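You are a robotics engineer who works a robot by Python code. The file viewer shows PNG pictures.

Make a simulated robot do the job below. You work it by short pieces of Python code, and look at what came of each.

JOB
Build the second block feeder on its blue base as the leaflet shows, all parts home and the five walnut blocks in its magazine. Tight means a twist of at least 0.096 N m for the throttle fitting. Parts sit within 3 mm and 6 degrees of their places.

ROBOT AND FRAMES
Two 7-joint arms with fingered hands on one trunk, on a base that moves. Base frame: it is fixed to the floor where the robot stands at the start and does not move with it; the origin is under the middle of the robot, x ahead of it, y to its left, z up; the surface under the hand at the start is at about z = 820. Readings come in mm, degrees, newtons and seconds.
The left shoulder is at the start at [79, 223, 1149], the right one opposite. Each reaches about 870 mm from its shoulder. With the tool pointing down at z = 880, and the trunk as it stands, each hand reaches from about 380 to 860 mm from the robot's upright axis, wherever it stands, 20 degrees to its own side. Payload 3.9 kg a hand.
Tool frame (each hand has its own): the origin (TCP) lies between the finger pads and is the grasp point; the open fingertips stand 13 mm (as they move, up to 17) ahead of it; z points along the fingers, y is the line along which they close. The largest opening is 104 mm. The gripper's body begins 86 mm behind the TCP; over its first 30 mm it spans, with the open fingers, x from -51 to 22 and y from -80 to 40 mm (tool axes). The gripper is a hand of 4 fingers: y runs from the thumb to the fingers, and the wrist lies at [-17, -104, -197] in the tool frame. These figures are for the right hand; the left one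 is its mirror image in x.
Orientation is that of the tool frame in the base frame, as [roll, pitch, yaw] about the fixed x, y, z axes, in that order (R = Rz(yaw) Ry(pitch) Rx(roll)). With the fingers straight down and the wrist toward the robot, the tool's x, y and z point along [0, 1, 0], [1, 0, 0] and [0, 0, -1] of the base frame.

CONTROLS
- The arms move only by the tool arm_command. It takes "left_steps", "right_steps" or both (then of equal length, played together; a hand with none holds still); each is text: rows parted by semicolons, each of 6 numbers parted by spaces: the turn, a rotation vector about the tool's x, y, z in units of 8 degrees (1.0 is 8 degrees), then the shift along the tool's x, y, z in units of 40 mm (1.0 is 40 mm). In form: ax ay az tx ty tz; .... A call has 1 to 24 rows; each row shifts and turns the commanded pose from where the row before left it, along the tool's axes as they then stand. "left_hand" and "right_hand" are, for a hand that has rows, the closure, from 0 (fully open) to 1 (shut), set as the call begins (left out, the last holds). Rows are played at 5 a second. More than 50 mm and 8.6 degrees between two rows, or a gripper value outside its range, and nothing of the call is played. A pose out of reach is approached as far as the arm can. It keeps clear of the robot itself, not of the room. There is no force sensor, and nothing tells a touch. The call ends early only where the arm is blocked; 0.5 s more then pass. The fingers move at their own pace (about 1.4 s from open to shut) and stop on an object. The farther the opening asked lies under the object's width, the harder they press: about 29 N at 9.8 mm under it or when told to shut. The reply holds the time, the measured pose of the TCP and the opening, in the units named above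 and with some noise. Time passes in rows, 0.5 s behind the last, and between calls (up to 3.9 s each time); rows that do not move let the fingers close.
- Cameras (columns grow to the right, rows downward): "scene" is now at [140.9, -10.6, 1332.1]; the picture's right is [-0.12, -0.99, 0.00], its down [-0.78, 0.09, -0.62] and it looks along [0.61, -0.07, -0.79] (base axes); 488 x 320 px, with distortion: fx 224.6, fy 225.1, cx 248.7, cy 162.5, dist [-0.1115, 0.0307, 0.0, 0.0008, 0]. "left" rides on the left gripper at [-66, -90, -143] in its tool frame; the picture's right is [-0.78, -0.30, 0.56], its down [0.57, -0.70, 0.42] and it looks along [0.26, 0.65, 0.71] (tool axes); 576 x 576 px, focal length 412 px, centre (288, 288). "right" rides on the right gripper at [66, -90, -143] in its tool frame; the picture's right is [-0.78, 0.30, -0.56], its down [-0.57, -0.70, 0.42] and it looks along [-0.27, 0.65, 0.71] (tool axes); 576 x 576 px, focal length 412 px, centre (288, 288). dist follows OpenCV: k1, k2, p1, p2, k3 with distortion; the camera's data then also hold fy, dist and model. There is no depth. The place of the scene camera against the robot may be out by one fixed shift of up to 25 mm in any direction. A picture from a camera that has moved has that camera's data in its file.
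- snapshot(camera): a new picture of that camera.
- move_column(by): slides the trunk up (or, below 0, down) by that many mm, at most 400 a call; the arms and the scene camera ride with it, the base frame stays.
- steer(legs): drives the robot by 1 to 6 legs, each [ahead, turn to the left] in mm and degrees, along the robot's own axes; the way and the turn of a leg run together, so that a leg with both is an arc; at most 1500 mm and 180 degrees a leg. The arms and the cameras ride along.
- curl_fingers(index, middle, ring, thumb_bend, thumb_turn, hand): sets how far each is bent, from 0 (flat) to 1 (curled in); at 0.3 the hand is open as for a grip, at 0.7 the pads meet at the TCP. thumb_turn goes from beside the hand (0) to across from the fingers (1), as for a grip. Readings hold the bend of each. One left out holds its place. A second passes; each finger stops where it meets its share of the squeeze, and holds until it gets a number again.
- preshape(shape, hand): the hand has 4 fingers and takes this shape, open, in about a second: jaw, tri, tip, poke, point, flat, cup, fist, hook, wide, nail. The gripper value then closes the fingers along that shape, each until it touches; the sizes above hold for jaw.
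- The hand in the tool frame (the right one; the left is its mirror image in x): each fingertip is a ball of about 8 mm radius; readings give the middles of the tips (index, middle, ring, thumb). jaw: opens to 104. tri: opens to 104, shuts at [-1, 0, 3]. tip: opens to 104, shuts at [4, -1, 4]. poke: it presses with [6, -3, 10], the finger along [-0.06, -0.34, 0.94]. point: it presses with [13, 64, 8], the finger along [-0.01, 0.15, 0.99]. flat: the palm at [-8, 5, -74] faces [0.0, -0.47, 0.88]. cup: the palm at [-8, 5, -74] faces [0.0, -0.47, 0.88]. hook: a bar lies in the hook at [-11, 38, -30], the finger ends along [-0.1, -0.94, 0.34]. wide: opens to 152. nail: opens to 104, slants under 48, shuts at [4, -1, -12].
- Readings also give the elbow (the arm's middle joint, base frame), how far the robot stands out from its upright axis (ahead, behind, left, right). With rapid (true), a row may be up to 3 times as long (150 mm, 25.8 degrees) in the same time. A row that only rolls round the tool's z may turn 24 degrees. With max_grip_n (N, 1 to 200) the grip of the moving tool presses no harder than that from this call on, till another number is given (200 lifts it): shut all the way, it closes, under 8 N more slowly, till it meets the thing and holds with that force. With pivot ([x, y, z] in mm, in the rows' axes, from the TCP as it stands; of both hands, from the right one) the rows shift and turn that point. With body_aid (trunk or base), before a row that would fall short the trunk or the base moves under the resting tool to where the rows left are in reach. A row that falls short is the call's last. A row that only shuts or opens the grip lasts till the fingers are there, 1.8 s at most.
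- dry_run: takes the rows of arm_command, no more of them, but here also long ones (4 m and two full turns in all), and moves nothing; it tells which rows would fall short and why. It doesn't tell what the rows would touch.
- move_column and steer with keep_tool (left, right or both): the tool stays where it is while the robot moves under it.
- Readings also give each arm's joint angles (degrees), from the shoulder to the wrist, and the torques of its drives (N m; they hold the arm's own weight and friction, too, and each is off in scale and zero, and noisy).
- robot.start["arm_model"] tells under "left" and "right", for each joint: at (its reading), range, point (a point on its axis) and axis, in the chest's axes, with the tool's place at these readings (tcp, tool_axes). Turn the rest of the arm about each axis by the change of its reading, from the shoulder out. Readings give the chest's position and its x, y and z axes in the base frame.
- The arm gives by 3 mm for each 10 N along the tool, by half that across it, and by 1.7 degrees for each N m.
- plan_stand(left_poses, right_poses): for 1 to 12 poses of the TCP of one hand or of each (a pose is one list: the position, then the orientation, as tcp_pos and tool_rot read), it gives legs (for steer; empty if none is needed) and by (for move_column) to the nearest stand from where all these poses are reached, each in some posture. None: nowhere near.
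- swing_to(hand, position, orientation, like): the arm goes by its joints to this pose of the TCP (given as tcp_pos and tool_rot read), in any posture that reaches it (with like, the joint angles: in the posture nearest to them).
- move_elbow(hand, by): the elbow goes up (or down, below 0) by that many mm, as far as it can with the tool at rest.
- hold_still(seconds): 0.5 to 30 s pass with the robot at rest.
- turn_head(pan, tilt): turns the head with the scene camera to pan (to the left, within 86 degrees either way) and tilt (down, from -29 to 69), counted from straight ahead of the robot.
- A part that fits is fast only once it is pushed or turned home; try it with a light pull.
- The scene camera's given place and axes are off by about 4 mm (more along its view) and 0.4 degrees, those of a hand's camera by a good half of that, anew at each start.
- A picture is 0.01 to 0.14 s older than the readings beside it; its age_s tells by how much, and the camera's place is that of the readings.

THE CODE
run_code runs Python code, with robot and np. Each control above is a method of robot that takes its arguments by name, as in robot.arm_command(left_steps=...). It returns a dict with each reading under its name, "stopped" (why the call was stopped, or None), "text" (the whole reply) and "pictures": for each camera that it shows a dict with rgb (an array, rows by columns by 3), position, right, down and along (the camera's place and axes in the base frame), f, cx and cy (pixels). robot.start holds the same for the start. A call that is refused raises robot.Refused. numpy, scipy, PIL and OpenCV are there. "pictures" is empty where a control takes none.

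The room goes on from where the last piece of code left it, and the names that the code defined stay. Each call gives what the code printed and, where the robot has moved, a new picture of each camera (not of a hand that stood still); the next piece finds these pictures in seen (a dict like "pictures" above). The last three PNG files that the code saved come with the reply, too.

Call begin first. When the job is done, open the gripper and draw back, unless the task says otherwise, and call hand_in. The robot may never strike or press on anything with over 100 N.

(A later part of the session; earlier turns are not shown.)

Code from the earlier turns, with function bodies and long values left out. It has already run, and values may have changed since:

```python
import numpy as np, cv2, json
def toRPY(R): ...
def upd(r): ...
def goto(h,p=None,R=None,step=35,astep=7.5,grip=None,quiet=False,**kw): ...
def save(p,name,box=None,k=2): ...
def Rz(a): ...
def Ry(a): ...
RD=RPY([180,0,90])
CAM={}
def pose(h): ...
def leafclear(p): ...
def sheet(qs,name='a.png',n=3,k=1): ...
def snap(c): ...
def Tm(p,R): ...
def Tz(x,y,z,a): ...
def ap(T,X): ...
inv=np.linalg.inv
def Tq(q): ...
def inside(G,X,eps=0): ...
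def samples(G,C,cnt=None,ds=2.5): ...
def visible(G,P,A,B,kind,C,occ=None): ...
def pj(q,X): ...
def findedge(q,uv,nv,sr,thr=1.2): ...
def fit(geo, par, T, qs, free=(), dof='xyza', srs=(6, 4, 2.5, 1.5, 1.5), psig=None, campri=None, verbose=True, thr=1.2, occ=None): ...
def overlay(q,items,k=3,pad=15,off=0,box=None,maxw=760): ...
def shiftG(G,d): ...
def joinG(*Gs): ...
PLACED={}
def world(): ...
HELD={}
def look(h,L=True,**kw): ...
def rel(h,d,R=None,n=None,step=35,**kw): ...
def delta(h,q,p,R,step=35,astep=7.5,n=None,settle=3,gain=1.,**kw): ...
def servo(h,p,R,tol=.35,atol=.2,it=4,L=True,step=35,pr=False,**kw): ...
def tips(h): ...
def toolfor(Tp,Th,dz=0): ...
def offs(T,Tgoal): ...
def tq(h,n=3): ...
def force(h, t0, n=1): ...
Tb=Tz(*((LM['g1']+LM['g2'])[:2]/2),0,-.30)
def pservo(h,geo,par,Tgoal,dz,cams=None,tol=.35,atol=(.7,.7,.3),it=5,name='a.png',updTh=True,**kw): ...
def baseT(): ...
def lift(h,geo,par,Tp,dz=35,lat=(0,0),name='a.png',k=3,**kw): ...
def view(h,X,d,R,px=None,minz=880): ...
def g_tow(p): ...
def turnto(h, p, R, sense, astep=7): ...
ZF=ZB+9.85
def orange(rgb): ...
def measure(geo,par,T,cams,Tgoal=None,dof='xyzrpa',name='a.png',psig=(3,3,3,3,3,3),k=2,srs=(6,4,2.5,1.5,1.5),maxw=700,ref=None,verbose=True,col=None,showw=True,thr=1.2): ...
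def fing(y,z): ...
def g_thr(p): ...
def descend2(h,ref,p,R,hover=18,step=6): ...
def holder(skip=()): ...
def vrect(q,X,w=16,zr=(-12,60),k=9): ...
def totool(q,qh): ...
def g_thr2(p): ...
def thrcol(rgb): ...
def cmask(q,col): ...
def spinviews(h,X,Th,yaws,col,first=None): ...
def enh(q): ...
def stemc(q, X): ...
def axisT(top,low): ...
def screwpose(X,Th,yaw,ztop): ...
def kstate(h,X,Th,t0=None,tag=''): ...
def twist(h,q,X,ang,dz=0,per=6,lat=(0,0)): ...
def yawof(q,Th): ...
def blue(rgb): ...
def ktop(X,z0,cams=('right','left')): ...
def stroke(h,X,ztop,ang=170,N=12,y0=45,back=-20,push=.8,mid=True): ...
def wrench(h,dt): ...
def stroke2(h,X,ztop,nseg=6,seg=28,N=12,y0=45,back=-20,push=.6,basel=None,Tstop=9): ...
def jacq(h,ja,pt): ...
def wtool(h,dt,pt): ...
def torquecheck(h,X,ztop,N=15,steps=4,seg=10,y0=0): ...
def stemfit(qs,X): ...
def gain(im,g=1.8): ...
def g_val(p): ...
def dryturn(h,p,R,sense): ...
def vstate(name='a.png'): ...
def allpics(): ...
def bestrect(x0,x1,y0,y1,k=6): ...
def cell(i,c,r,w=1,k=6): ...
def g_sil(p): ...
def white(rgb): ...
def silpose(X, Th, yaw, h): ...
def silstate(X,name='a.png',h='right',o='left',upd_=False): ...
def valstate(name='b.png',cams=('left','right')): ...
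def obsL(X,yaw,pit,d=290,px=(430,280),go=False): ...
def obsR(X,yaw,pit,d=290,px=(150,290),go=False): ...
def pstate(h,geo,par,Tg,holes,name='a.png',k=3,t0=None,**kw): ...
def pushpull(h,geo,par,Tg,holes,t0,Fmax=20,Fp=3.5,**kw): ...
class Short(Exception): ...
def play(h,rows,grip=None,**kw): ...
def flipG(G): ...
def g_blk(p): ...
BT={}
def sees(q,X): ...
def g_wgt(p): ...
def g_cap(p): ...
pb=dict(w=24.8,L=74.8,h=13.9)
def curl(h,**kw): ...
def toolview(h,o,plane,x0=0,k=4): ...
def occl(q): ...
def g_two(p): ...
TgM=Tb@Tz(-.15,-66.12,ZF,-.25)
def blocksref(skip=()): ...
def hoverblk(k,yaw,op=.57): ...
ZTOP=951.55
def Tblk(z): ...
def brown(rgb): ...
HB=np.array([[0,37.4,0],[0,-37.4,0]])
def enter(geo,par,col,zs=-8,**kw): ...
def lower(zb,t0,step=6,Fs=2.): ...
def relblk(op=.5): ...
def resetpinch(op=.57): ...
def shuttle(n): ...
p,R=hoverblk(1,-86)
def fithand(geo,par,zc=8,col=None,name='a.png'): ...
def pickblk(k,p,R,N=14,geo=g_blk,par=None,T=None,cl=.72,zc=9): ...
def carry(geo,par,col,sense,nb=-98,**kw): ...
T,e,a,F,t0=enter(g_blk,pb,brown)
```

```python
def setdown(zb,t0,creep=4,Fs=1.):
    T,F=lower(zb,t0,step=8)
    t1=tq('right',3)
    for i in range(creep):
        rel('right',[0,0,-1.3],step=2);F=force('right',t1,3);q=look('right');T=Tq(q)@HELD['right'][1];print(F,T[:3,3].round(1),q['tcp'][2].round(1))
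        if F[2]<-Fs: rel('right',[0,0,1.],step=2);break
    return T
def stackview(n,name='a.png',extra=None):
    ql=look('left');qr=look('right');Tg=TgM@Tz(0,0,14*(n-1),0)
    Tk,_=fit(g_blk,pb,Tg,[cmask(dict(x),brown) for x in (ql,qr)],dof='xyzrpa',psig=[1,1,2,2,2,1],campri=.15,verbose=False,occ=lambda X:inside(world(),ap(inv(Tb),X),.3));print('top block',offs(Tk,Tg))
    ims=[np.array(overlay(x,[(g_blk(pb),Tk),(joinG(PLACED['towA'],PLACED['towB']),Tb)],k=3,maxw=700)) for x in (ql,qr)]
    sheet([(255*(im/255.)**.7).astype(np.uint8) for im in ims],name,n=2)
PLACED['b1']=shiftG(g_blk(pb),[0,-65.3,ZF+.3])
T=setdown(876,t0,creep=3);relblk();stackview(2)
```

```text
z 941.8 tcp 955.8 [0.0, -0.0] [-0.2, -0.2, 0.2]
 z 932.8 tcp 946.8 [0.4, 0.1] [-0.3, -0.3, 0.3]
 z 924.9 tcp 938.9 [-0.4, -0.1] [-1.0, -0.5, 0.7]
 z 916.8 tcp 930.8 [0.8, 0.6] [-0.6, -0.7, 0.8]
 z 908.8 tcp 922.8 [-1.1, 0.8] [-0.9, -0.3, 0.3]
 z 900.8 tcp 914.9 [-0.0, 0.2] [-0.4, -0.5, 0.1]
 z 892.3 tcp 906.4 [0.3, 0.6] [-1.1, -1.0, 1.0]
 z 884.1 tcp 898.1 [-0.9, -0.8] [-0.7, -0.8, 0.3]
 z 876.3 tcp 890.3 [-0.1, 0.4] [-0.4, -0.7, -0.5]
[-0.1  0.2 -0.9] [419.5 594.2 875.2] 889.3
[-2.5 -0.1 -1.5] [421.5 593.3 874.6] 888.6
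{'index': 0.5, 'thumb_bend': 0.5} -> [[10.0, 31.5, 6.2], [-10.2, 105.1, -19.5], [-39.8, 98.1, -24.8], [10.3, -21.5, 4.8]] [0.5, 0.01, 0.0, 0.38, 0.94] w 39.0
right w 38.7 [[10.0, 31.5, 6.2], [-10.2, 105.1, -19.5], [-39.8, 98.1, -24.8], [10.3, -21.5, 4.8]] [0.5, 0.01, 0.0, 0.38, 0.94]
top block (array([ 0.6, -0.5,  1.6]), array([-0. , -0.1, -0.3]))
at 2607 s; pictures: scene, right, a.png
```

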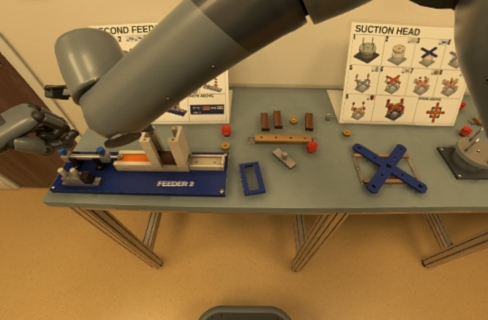

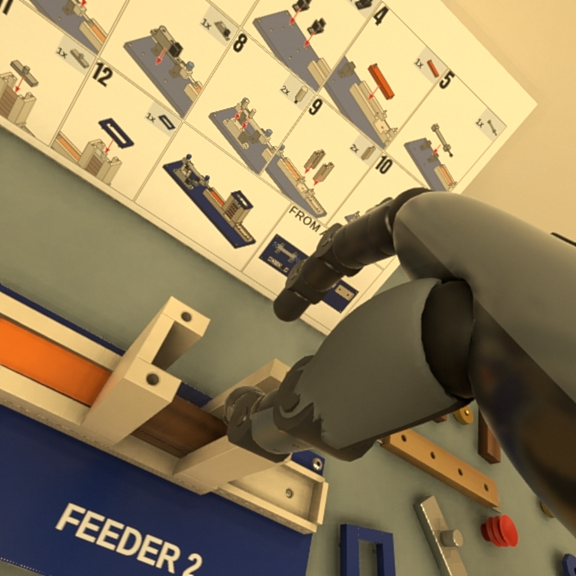

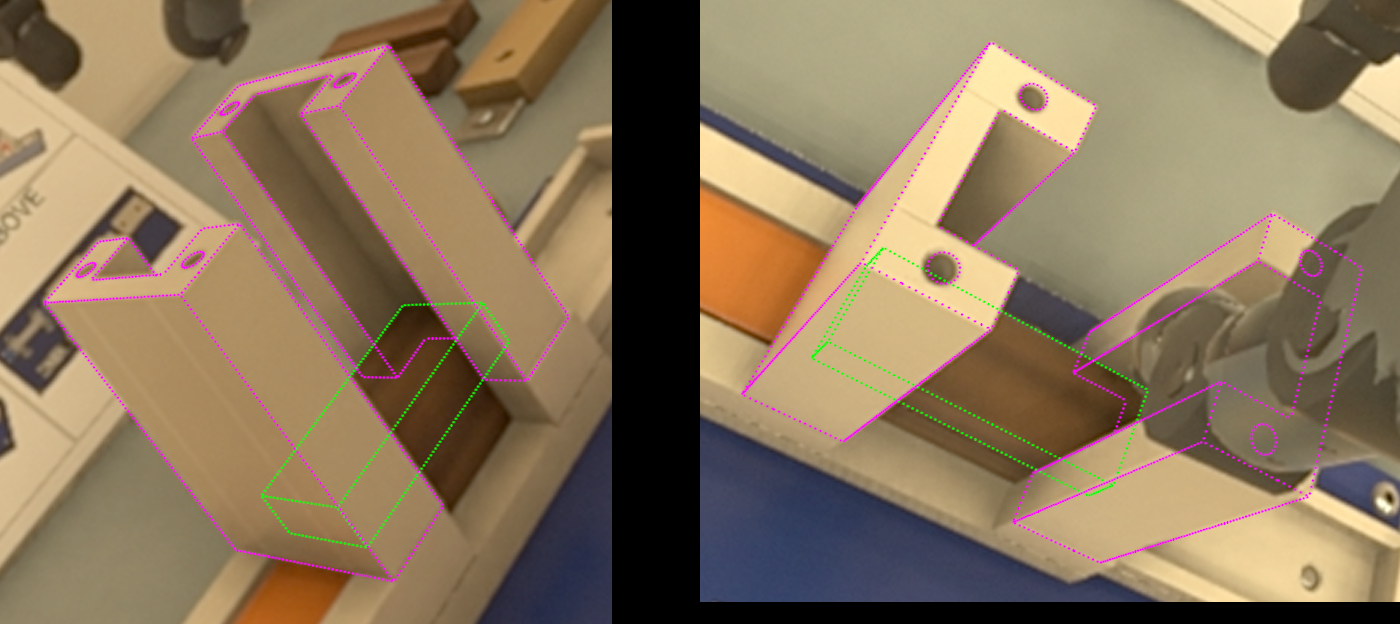

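```python
PLACED['b2']=shiftG(g_blk(pb),[.2,-66.2,ZF+15.2])
goto('right',[400,430,1020],RD,quiet=True)
resetpinch()
shuttle(0)
turnto('right',[540,360,1020],Rz(-88)@RD,-1)
PC=np.array([8.3,4.3,3.5]);tips('right')
p,R=hoverblk(2,-88)
```

```text
{'index': 0.57, 'thumb_bend': 0.57} -> [[8.8, 26.4, 4.7], [-10.2, 105.1, -19.5], [-39.8, 98.1, -24.8], [7.9, -33.5, 4.1]] [0.56, 0.01, 0.0, 0.38, 0.95] w 44.1
{'index': 0.57, 'thumb_bend': 0.57} -> [[9.4, 26.1, 3.5], [-11.0, 82.8, -8.3], [-36.3, 71.8, -11.5], [8.3, -27.5, 3.1]] [0.57, 0.16, 0.21, 0.55, 0.95] w 38.7
base [ -5.3 397.6   0.6]
right turned -88 [ 2.1  0.9 -2.6] [ 0.1 -0.  -0.1] [125.3, 29.7, -110.8, 92.0, 116.9, -97.0, 158.4]
right w 38.9 [[9.4, 26.1, 3.5], [-10.0, 105.2, -19.5], [-39.0, 97.3, -23.1], [7.9, -29.0, 3.6]] [0.57, 0.0, 0.0, 0.41, 0.95]
every row is in reach
right fingertips at the last pose, as 
{'index': 0.57, 'thumb_bend': 0.57} -> [[9.4, 26.1, 3.5], [-10.0, 105.2, -19.5], [-39.0, 97.3, -23.1], [8.0, -30.0, 3.4]] [0.57, 0.0, 0.0, 0.41, 0.95] w 40.2
[-0.2  0.1 -0.3] [-0.1  0.6 28.9]
at 2630 s; pictures: scene, right, left, a.png
```

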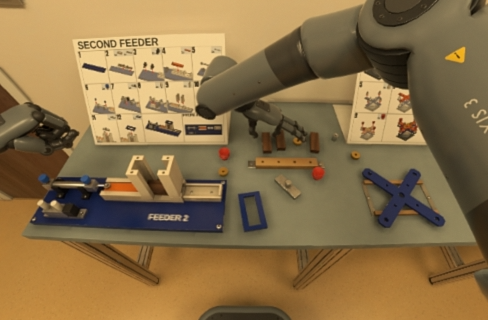

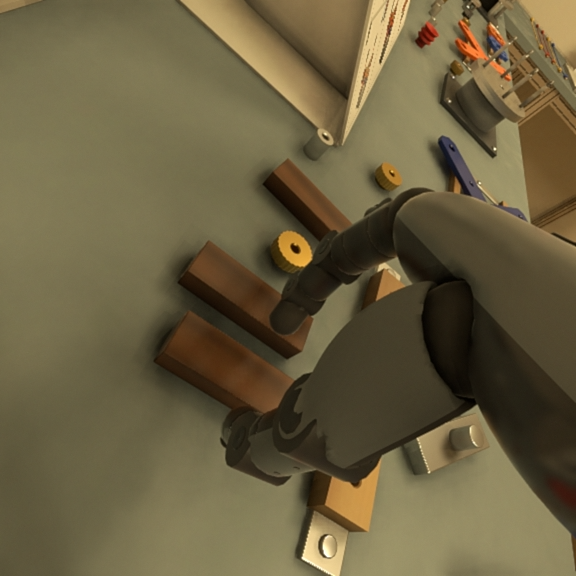

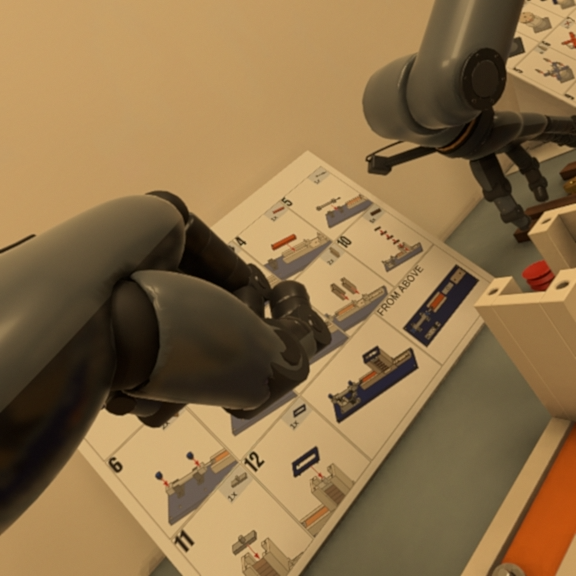

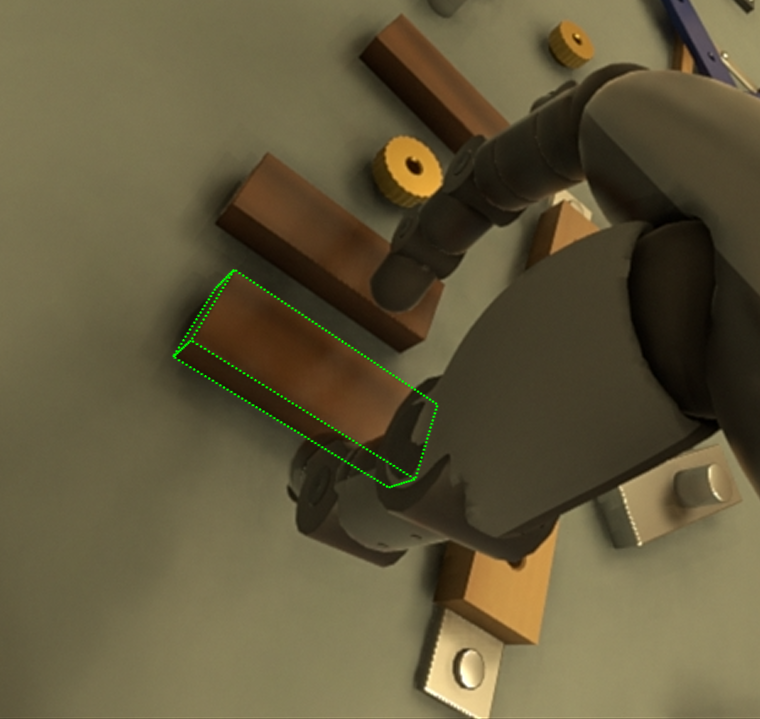

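```python
def pickblk(k,p,R,N=14,geo=g_blk,par=None,T=None,cl=.72,ct=.72,zc=9):
    par=par or pb;T=BT[k] if T is None else T;ref=(geo(par),T)
    q=servo('right',p+[0,0,16],R,tol=.4,atol=.5,it=3,step=10,ref=ref,sig=.7)
    t0=tq('right',2)
    for dz in (8,4,0):
        delta('right',q,p+[0,0,dz],R,step=4,max_grip_n=N,gain=1. if dz else .9);q=look('right',ref=ref,sig=.7);F=force('right',t0,2);print(' at',(q['tcp']-p).round(1),F)
        if F[2]<-2.5 and dz: raise Exception('touch')
    if F[2]<-1.5: rel('right',[0,0,1.5]);print(force('right',t0,2))
    curl('right',index=cl,thumb_bend=ct);upd(robot.hold_still(seconds=.8));tips('right')
    rel('right',[0,0,30],step=8);tips('right');return fithand(geo,par,zc)
Th=pickblk(2,p-R[:,1]*1.1,R,ct=.70)
```

```text
servo end 3 [593.7, 339.7, 849.9] [1.03, 0.2, 0.12] [0.53, -0.34, 0.33]
 at [ 0.4 -0.3  8.3] [ 0.1 -0.  -0.2]
 at [-0.   0.3  4.9] [-0.1 -0.  -0.1]
 at [ 0.4 -0.5 -0.1] [-0.2  0.  -0. ]
{'index': 0.72, 'thumb_bend': 0.7} -> [[8.0, 28.3, 6.8], [-10.0, 105.2, -19.5], [-39.0, 97.3, -23.1], [6.4, -7.7, 2.1]] [0.53, 0.0, 0.0, 0.72, 0.97] w 21.4
right w 21.3 [[8.6, 28.7, 5.3], [-10.0, 105.2, -19.5], [-39.0, 97.3, -23.1], [7.2, -6.7, 3.5]] [0.52, 0.0, 0.0, 0.76, 0.98]
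right w 21.4 [[8.4, 29.3, 5.7], [-10.0, 105.2, -19.5], [-39.0, 97.3, -23.1], [6.1, -6.3, 2.0]] [0.51, 0.0, 0.0, 0.76, 0.98]
in hand 46 [ 7.7 11.8 15.4] [-0.6  7.2  3. ]
at 2641 s; pictures: scene, right, a.png
```

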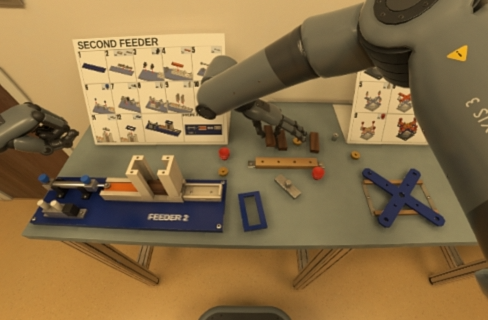

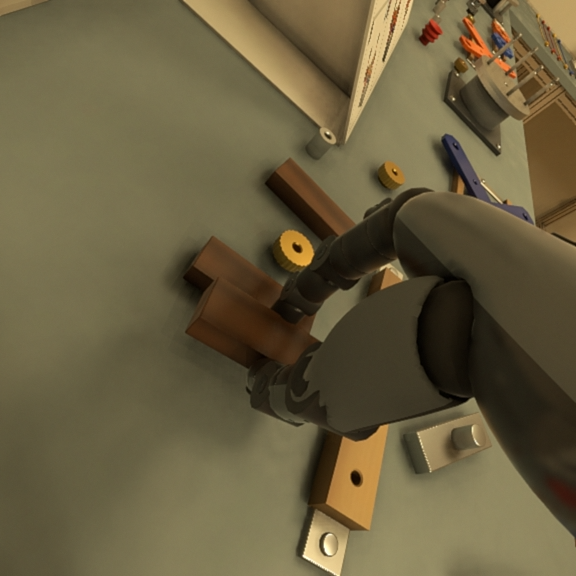

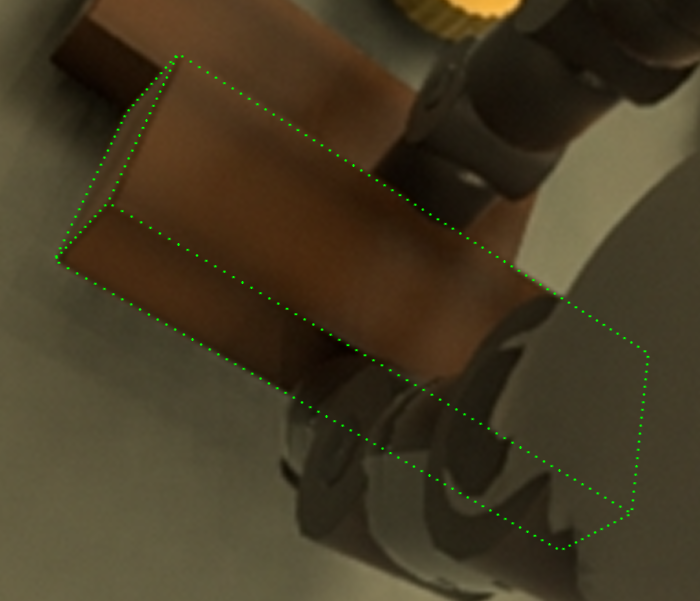

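```python
T=carry(g_blk,pb,brown,+1)
T,e,a,F,t0=enter(g_blk,pb,brown)
```

```text
base [-100.2  394.4    0.3]
right turned 85 [-1.9 -0.5  1. ] [-0.2 -0.3 -0.1] [128.4, 46.4, -114.9, 128.4, 64.1, -62.5, 120.7]
right w 21.3 [[8.4, 29.3, 5.7], [-10.0, 105.2, -19.5], [-39.0, 97.3, -23.1], [6.1, -6.3, 2.0]] [0.51, 0.0, 0.0, 0.77, 0.98]
fit n [40, 79] inl 0.87 med 0.12 pos [421.06, 595.28, 976.72] rpy [0.41, 0.39, -0.31] sd [0.41, 0.26, 0.29, 0.29, 0.31, 0.39] {} off 0.0
 off goal [1.46, 1.59, 25.17] [0.41, 0.39, 0.23] cam shifts [[-0.7, 1.3, 0.1], [0.2, -0.2, 0.0]]
 part 0 [1.55, 1.59, 20.63] [0.45, 0.34, 0.29]
 part 1 [-0.56, 0.35, -0.12] [0.51, -0.11, 0.48]
 part 2 [-0.33, 0.57, 0.76] [0.55, -0.08, 0.49]
 part 3 [-0.03, -0.44, 0.43] [0.34, -0.11, -0.09]
 part 4 [0.17, -0.32, 0.22] [0.1, -0.29, -0.23]
e [0.1, -0.2, 4.7] a [0.3, -0.1, -0.1] holes [[0.2, -0.2, 4.9], [0.0, -0.2, 4.5]] F [0.1, 0.0, 0.1] inh 15.3
e [-0.4, 1.4, 3.1] a [0.6, 0.4, -0.2] holes [[-0.2, 1.4, 3.5], [-0.5, 1.4, 2.8]] F [0.6, 0.2, -0.5] inh 14.8
e [-0.6, 1.0, 2.4] a [1.2, -0.3, -0.1] holes [[-0.5, 1.0, 3.2], [-0.7, 1.1, 1.6]] F [0.5, 0.4, -0.6] inh 14.3
e [-0.1, 0.7, 0.6] a [-0.2, 0.1, -0.9] holes [[0.4, 0.7, 0.5], [-0.7, 0.7, 0.7]] F [0.3, 0.0, -0.3] inh 14.7
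e [-0.4, 0.6, -0.4] a [1.2, 0.2, 0.3] holes [[-0.6, 0.6, 0.4], [-0.1, 0.6, -1.2]] F [0.4, 0.1, -0.4] inh 14.5
e [-0.1, -2.0, -1.9] a [0.1, 0.5, -0.4] holes [[0.1, -2.0, -1.9], [-0.4, -2.0, -2.0]] F [0.4, 0.1, -0.5] inh 14.6
e [0.3, -0.8, -4.3] a [0.2, 0.3, -0.3] holes [[0.6, -0.8, -4.1], [0.1, -0.8, -4.4]] F [0.3, -0.1, -0.2] inh 14.9
e [0.8, -0.2, -7.7] a [0.8, -0.2, -0.2] holes [[0.9, -0.2, -7.2], [0.7, -0.2, -8.2]] F [0.3, 0.0, -0.2] inh 15.0
e [0.9, 3.2, -10.6] a [-0.4, -0.0, -1.0] holes [[1.5, 3.2, -10.9], [0.2, 3.2, -10.4]] F [0.2, -0.1, -0.0] inh 15.0
at 2666 s; pictures: scene, right, left, a.png
```

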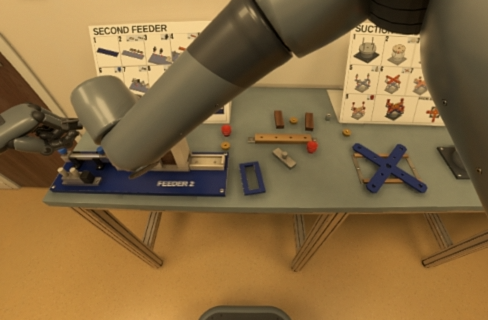

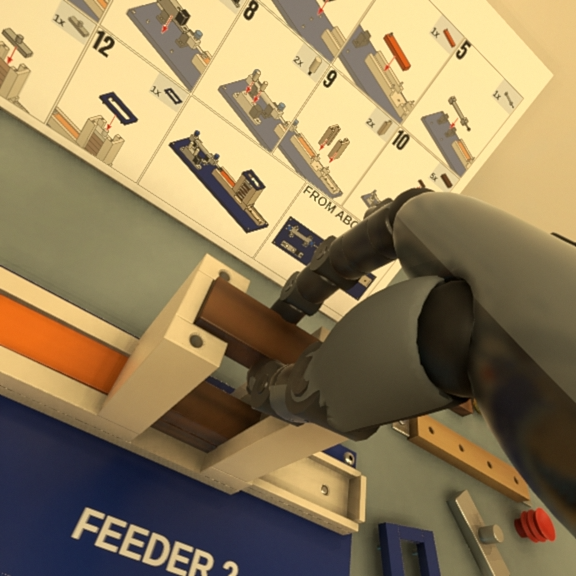

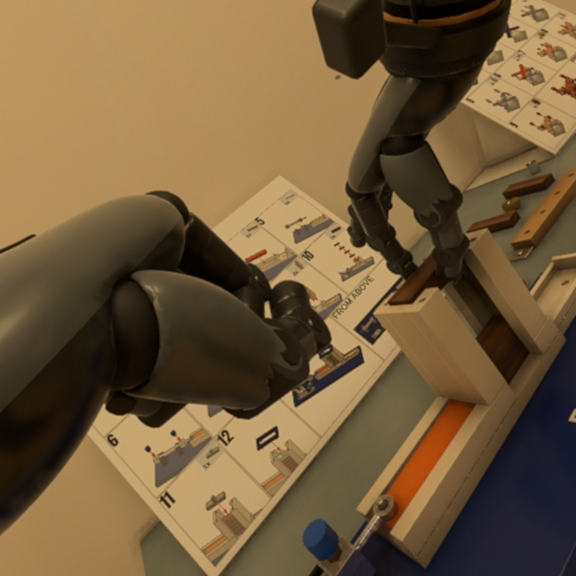

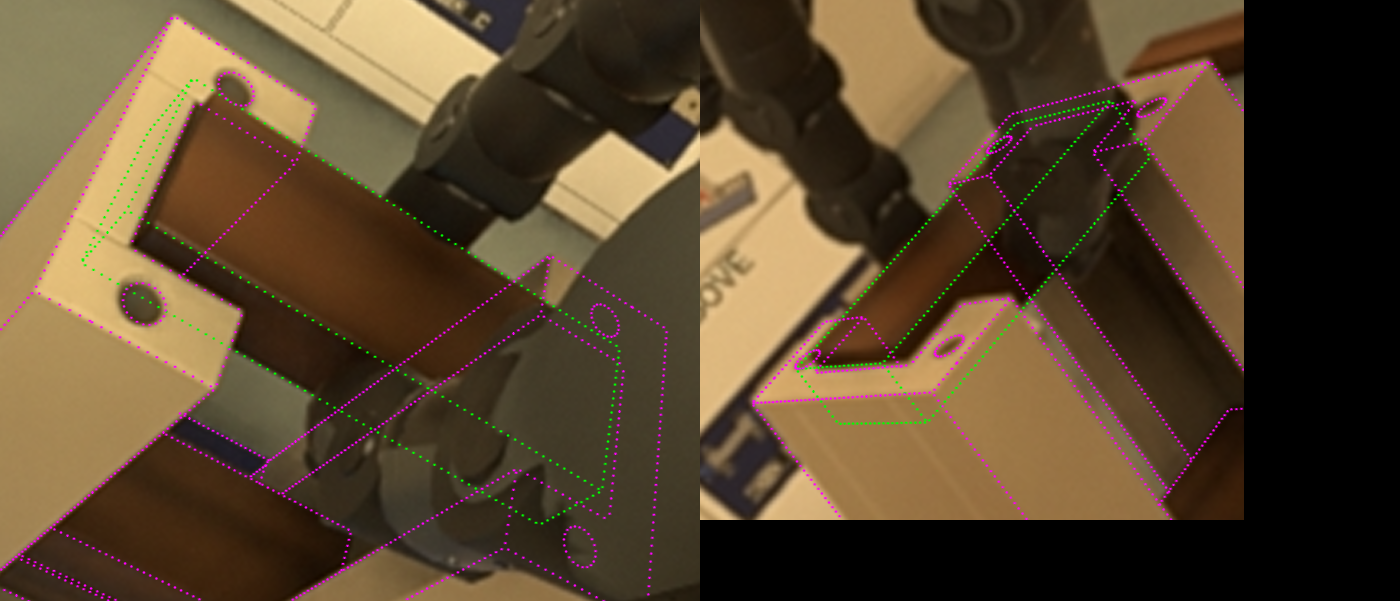

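```python
Th=HELD['right'][1].copy();print(Th[:3,3]);Th=Th@Tz(0,-3.3,0,0);print(Th[:3,3]);HELD['right']=(g_blk(pb),Th)
def enter(geo,par,col,zs=-8,**kw):
    Tg=Tblk(ZTOP);L_=[]
    T,qs=pservo('right',geo,par,Tg,4.5,it=5,name=None,atol=(1.,1.2,.45),tol=.35,col=col,**kw)
    t0=tq('right',3);T,e,a,F=pstate('right',geo,par,Tg,HB,t0=t0,col=col,k=4,**kw);L_.append(HELD['right'][1][:3,3].copy())
    for i in range(12):
        lat=-.35*e[:2]*(abs(e[:2])>.2)
        rel('right',[lat[0],lat[1],-1.5 if e[2]>-2 else -3],step=2);T,e,a,F=pstate('right',geo,par,Tg,HB,t0=t0,col=col,k=4,**kw)
        if e[2]>-1: L_.append(HELD['right'][1][:3,3].copy())
        else:
            HELD['right'][1][:3,3]=np.median(L_,0);e=(Tq(look('right'))@HELD['right'][1])[:3,3]-Tg[:3,3]
        if F[2]<-1.8 or abs(a[0])>2.2 or e[2]<zs: break
    return T,e,a,F,t0
T=setdown(878,t0,creep=5);relblk();stackview(3)
```

```text
[10.6 11.6 15. ]
[ 7.3 11.8 15. ]
 z 941.0 tcp 954.3 [0.8, -0.0] [-0.1, -0.3, 0.2]
 z 932.9 tcp 946.2 [0.3, -0.5] [-0.2, -0.4, 0.0]
 z 925.6 tcp 938.9 [0.6, -0.1] [-0.2, -0.5, -0.0]
 z 917.7 tcp 931.0 [0.4, -0.7] [-0.2, -0.5, -0.0]
 z 909.4 tcp 922.7 [-0.3, 0.0] [-0.7, -0.9, 0.6]
 z 901.8 tcp 915.2 [-0.4, 0.1] [-0.8, -0.9, 0.3]
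 z 894.3 tcp 907.6 [-0.4, -0.2] [-0.5, -0.6, -0.2]
 z 885.4 tcp 898.7 [-0.3, -0.2] [-0.8, -1.3, 0.7]
 z 878.2 tcp 891.5 [0.6, -0.3] [-0.9, -1.1, -0.6]
[-2.9 -0.1 -0.4] [422.8 593.3 877.7] 891.0
[-5.9 -0.  -3.3] [422.9 592.8 877.7] 891.0
{'index': 0.5, 'thumb_bend': 0.5} -> [[9.7, 31.9, 6.4], [-10.0, 105.2, -19.5], [-38.8, 100.2, -29.2], [11.0, -20.2, 3.7]] [0.5, 0.0, 0.0, 0.4, 0.94] w 37.0
right w 37.3 [[9.7, 31.9, 6.4], [-10.0, 105.2, -19.5], [-39.3, 101.3, -30.0], [11.0, -20.2, 3.7]] [0.5, 0.0, 0.0, 0.4, 0.94]
top block (array([-0.6, -0.4,  2.1]), array([-1.2,  0.9,  0. ]))
at 2689 s; pictures: scene, right, a.png
```

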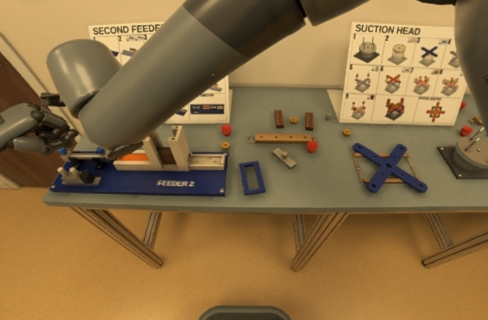

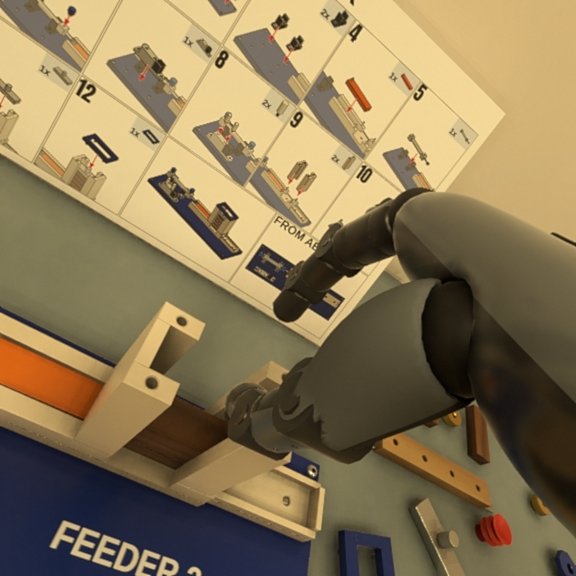

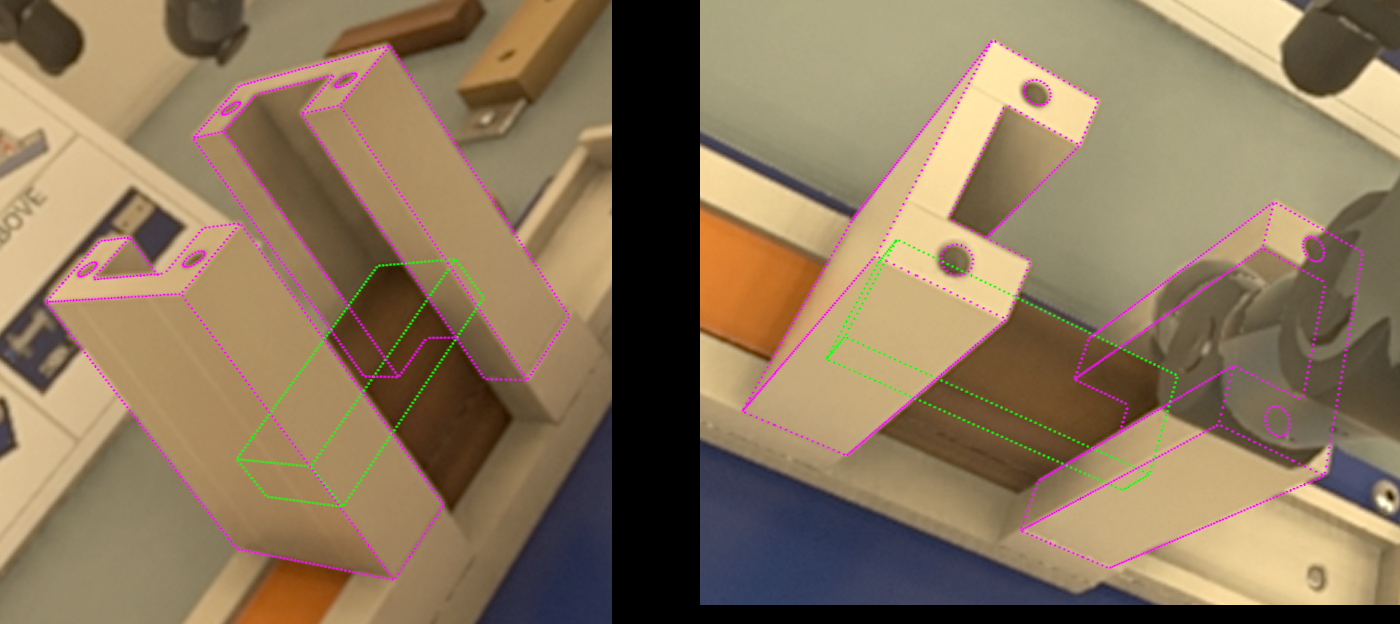

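```python
PLACED['b3']=shiftG(g_blk(pb),[-.2,-66.2,ZF+30.2])
goto('right',[400,430,1020],RD,quiet=True)
resetpinch()
shuttle(0)
turnto('right',[560,320,1020],Rz(-89)@RD,-1)
PC=np.array([8.3,3.5,3.5]);tips('right')
def refit(k):
    q=look('right',L=False);T,_=fit(g_blk,pb,BT[k],[q],dof='xya',psig=[4,4,1,1,1,5],srs=(9,6,4,2.5,1.5,1.5));print('moved',*offs(T,BT[k]));BT[k]=T
p,R=hoverblk(3,-89);refit(3)
R=Rz(toRPY(BT[3][:3,:3])[2])@RD;p=ap(BT[3],[0,0,10.3])-R@PC
q=look('right',L=False);save(overlay(q,[(g_blk(pb),BT[3])],k=2,box=(50,150,500,576)),'a.png',k=1)
```

```text
{'index': 0.57, 'thumb_bend': 0.57} -> [[9.1, 25.8, 3.8], [-10.0, 105.2, -19.5], [-39.0, 96.7, -23.0], [7.9, -29.9, 2.9]] [0.56, 0.0, 0.0, 0.4, 0.95] w 40.8
base [ -0.6 396.3   0.1]
right turned -89 [ 2.   0.5 -1.3] [-0.  -0.2  0.1] [124.7, 35.3, -112.7, 95.3, 114.2, -96.3, 156.7]
right w 40.8 [[9.1, 25.8, 3.8], [-10.0, 105.2, -19.5], [-39.0, 96.7, -23.0], [7.9, -29.9, 2.9]] [0.56, 0.0, 0.0, 0.4, 0.95]
every row is in reach
right fingertips at the last pose, as 
{'index': 0.57, 'thumb_bend': 0.57} -> [[9.1, 25.8, 3.8], [-10.0, 105.2, -19.5], [-39.0, 96.7, -23.0], [8.0, -28.7, 3.2]] [0.56, 0.0, 0.0, 0.41, 0.95] w 40.7
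[ 0.3  0.5 -0.3] [-0.7  0.2 30.2]
fit n [83] inl 0.90 med 0.13 pos [613.18, 287.85, 819.93] rpy [0.0, 0.0, -88.09] sd [0.1, 0.06, 0.16] {} 
moved [4.1 0.  0. ] [0.  0.  1.2]
at 2701 s; pictures: scene, right, left, a.png
```

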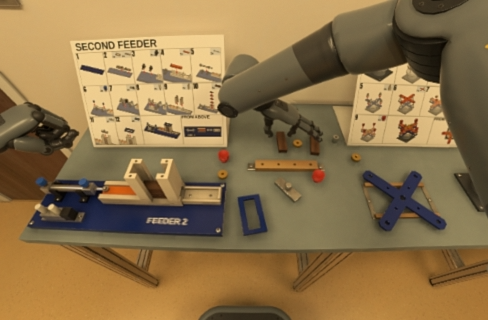

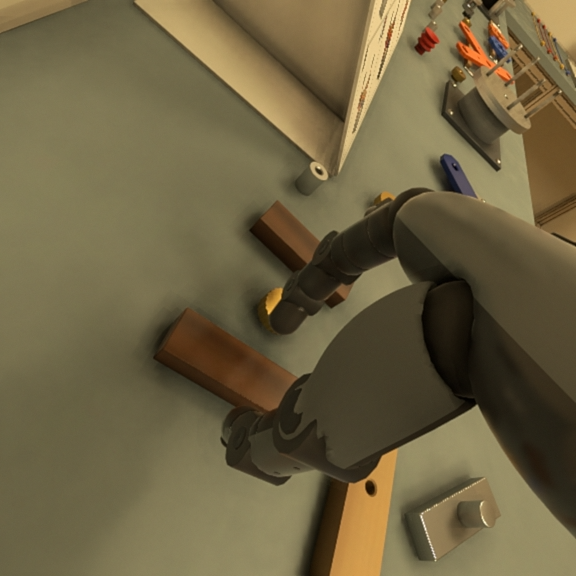

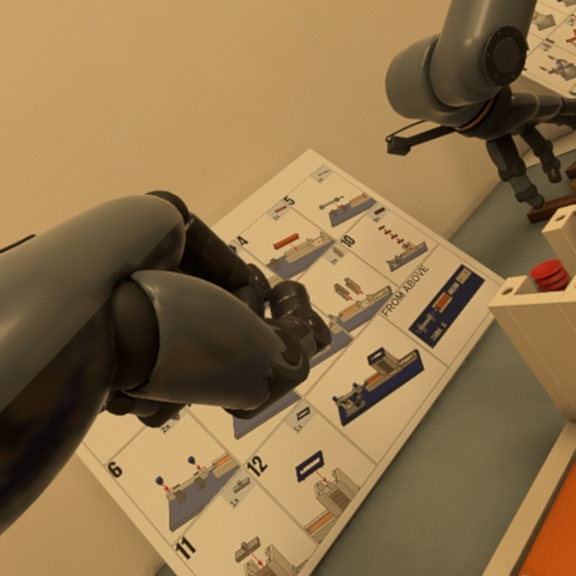

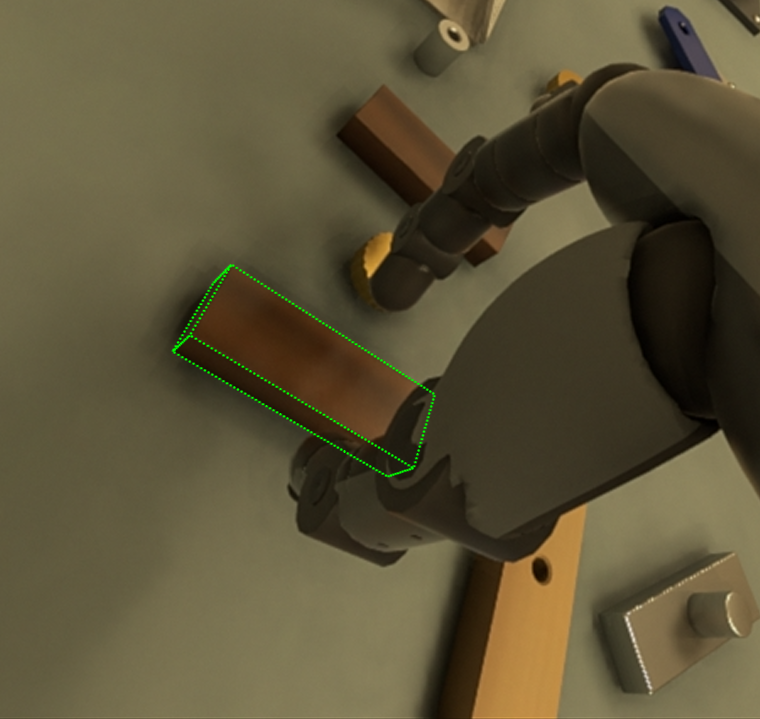

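```python
PC=np.array([8.3,4.2,3.5]);p=ap(BT[3],[0,0,10.3])-R@PC
Th=pickblk(3,p,R,ct=.655,cl=.74)
```

```text
servo end 3 [602.6, 291.4, 849.4] [-2.13, -0.35, -0.35] [-0.08, 0.03, 0.0]
 at [1.4 0.2 8.3] [-0.1  0.1  0.3]
 at [ 0.9 -0.9  3.8] [-0.1 -0.  -0. ]
 at [-0.2  0.2  0.2] [ 0.1 -0.3  0.1]
{'index': 0.74, 'thumb_bend': 0.655} -> [[8.3, 19.0, 4.1], [-10.0, 105.2, -19.5], [-39.0, 96.7, -23.0], [6.0, -18.5, 3.2]] [0.62, 0.0, 0.0, 0.45, 0.97] w 21.8
right w 22.0 [[8.9, 19.3, 3.6], [-10.0, 105.2, -19.5], [-39.0, 96.7, -23.0], [7.2, -18.6, 2.6]] [0.61, 0.0, 0.0, 0.46, 0.97]
right w 22.0 [[9.4, 19.8, 3.4], [-10.0, 105.2, -19.5], [-39.0, 96.7, -23.0], [7.0, -17.4, 3.2]] [0.61, 0.0, 0.0, 0.46, 0.97]
in hand 57 [ 7.3  2.6 15. ] [-0.8  1.1  2.7]
at 2712 s; pictures: scene, right, a.png
```

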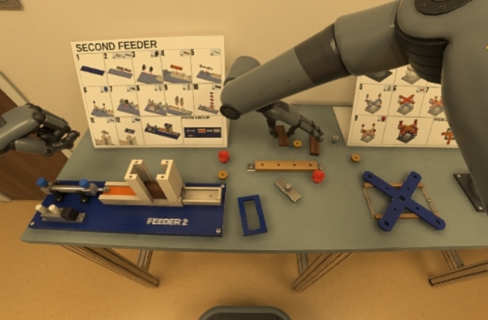

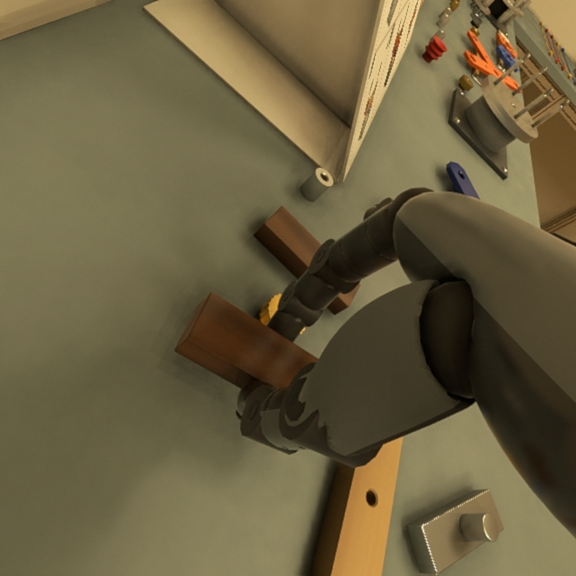

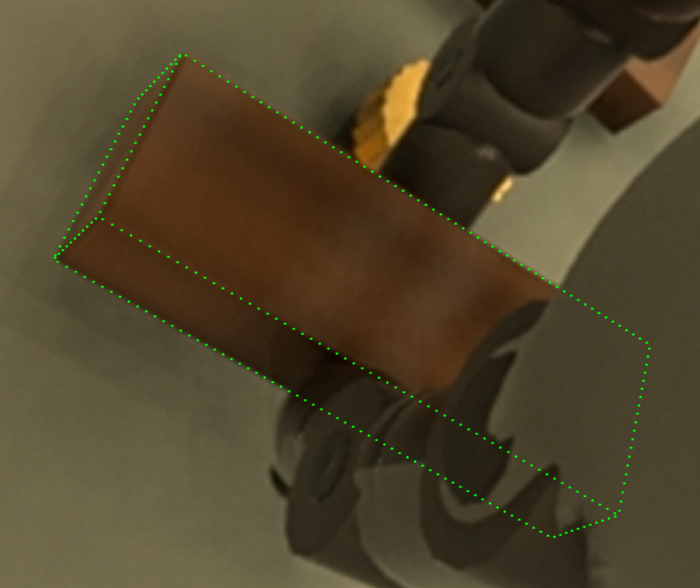

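```python
T=carry(g_blk,pb,brown,+1)
T,e,a,F,t0=enter(g_blk,pb,brown)
```

```text
base [-95.2 399.   -0.2]
right turned 85 [-0.6  0.7  1.7] [ 0.2 -0.3  0.1] [126.7, 47.6, -111.6, 126.2, 72.1, -60.9, 113.4]
right w 22.0 [[9.4, 19.8, 3.4], [-10.0, 105.2, -19.5], [-39.0, 96.7, -23.0], [7.0, -17.4, 3.2]] [0.61, 0.0, 0.0, 0.46, 0.97]
fit n [46, 82] inl 0.95 med 0.16 pos [419.49, 596.35, 976.85] rpy [0.63, -0.15, -0.11] sd [0.29, 0.24, 0.26, 0.24, 0.33, 0.33] {} off 0.1
 off goal [-0.12, 2.65, 25.3] [0.63, -0.15, 0.44] cam shifts [[0.2, 0.6, 0.2], [0.3, -0.5, 0.3]]
 part 0 [-0.14, 2.66, 20.82] [0.64, -0.18, 0.46]
 part 1 [0.6, -0.08, -0.57] [0.85, 0.08, -0.12]
 part 2 [0.75, -0.25, -0.7] [0.35, 0.09, -0.11]
 part 3 [-0.09, 0.02, 0.14] [0.1, 0.0, -0.2]
e [-0.1, 0.3, 4.3] a [0.2, 0.2, -0.1] holes [[-0.0, 0.3, 4.4], [-0.1, 0.3, 4.2]] F [-0.1, -0.2, 0.3] inh 14.4
e [0.0, -0.4, 3.1] a [0.4, 0.3, 0.0] holes [[0.0, -0.4, 3.3], [0.1, -0.4, 2.9]] F [0.1, -0.0, 0.3] inh 14.4
e [-0.7, -0.3, 1.9] a [0.4, 0.0, -0.1] holes [[-0.6, -0.3, 2.2], [-0.7, -0.3, 1.7]] F [-0.2, -0.1, 0.3] inh 14.4
e [-0.6, -1.4, 0.5] a [-0.6, 0.0, -0.3] holes [[-0.4, -1.4, 0.1], [-0.8, -1.4, 0.9]] F [-0.2, 0.0, -0.2] inh 14.5
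e [-0.1, -1.7, -1.6] a [-4.7, 0.0, -0.0] holes [[-0.1, -1.8, -4.7], [-0.1, -1.6, 1.5]] F [-0.0, -0.4, -0.8] inh 14.6
at 2731 s; pictures: scene, right, left, a.png
```

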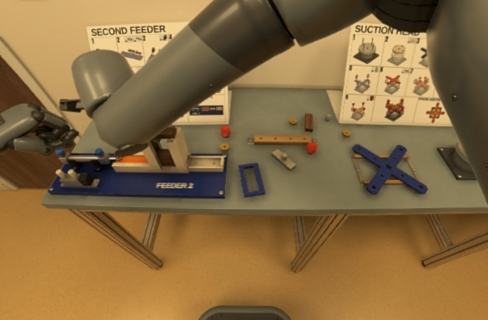

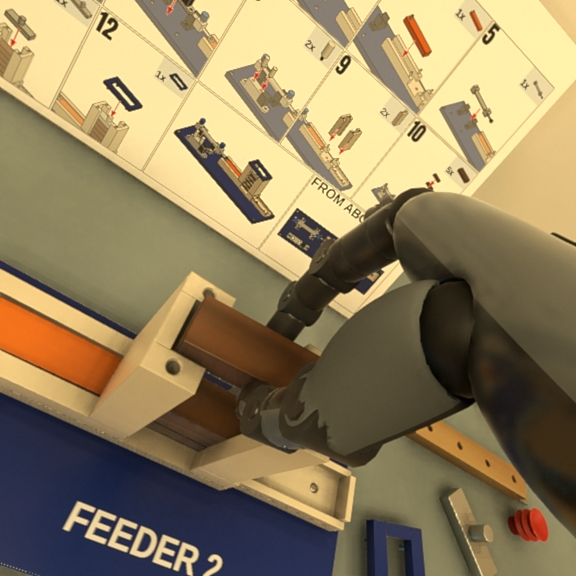

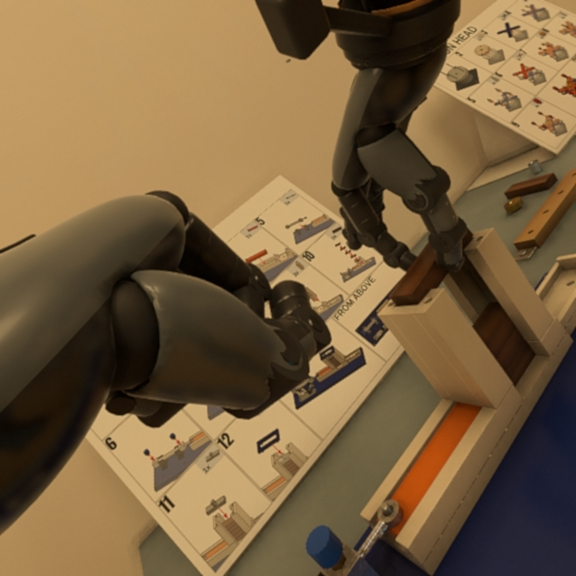

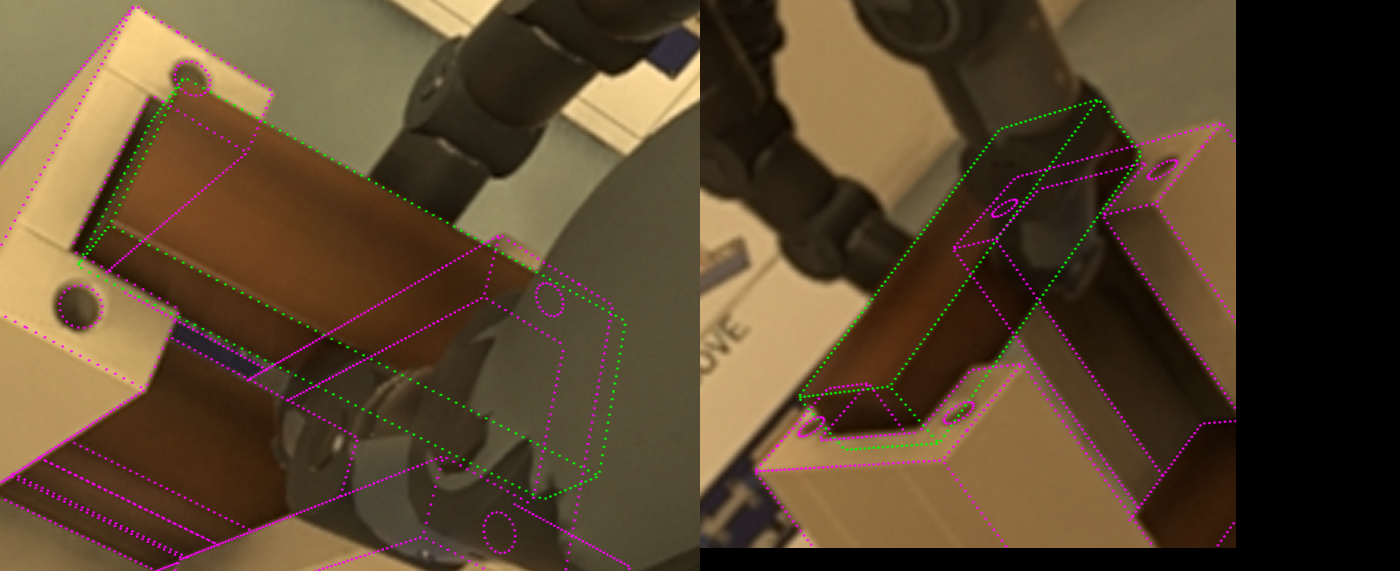

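```python
rel('right',[0,0,11],step=3)
T,e,a,F=pstate('right',g_blk,pb,Tblk(ZTOP),HB,t0=t0,col=brown,k=4)
T,e,a,F,t0=enter(g_blk,pb,brown)
```

```text
e [-0.6, -0.2, 8.7] a [-0.9, 0.2, -0.8] holes [[-0.1, -0.3, 8.1], [-1.2, -0.2, 9.3]] F [-0.4, -0.2, 0.6] inh 14.2
 part 0 [-0.36, -0.16, 4.21] [-0.71, 0.17, -0.6]
 part 1 [-0.01, 0.23, -0.32] [-0.36, 0.2, 0.43]
e [0.1, 0.1, 4.1] a [-0.3, 0.6, 0.5] holes [[-0.2, 0.1, 3.9], [0.4, 0.1, 4.2]] F [-0.4, -0.1, 0.3] inh 14.3
e [0.4, 0.1, 2.9] a [-0.6, 0.1, 0.3] holes [[0.2, 0.1, 2.5], [0.6, 0.1, 3.2]] F [0.0, 0.2, -0.2] inh 14.4
e [0.5, 0.2, 1.5] a [-0.9, 0.4, 0.1] holes [[0.5, 0.2, 0.9], [0.6, 0.2, 2.1]] F [0.1, 0.4, -0.3] inh 14.4
e [0.4, 0.9, 0.2] a [0.3, 0.6, 0.9] holes [[-0.2, 0.9, 0.4], [0.9, 0.9, -0.0]] F [0.2, 0.4, -0.4] inh 14.4
e [0.9, 0.5, -1.1] a [-0.9, 0.1, -0.0] holes [[0.9, 0.4, -1.7], [0.8, 0.5, -0.5]] F [-0.2, 0.0, -0.1] inh 14.4
e [-0.3, 0.4, -3.1] a [-0.1, 0.0, 0.5] holes [[-0.6, 0.4, -3.1], [0.0, 0.4, -3.0]] F [0.5, 0.3, -0.7] inh 14.2
e [0.1, -0.4, -6.3] a [-0.3, -0.2, 0.4] holes [[-0.2, -0.4, -6.5], [0.3, -0.4, -6.1]] F [0.4, 0.2, -0.3] inh 14.5
e [-0.3, -1.3, -9.3] a [-1.1, -0.1, -0.1] holes [[-0.2, -1.3, -10.1], [-0.4, -1.2, -8.6]] F [-0.4, -0.0, 0.1] inh 14.5
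at 2743 s; pictures: scene, right, a.png
```

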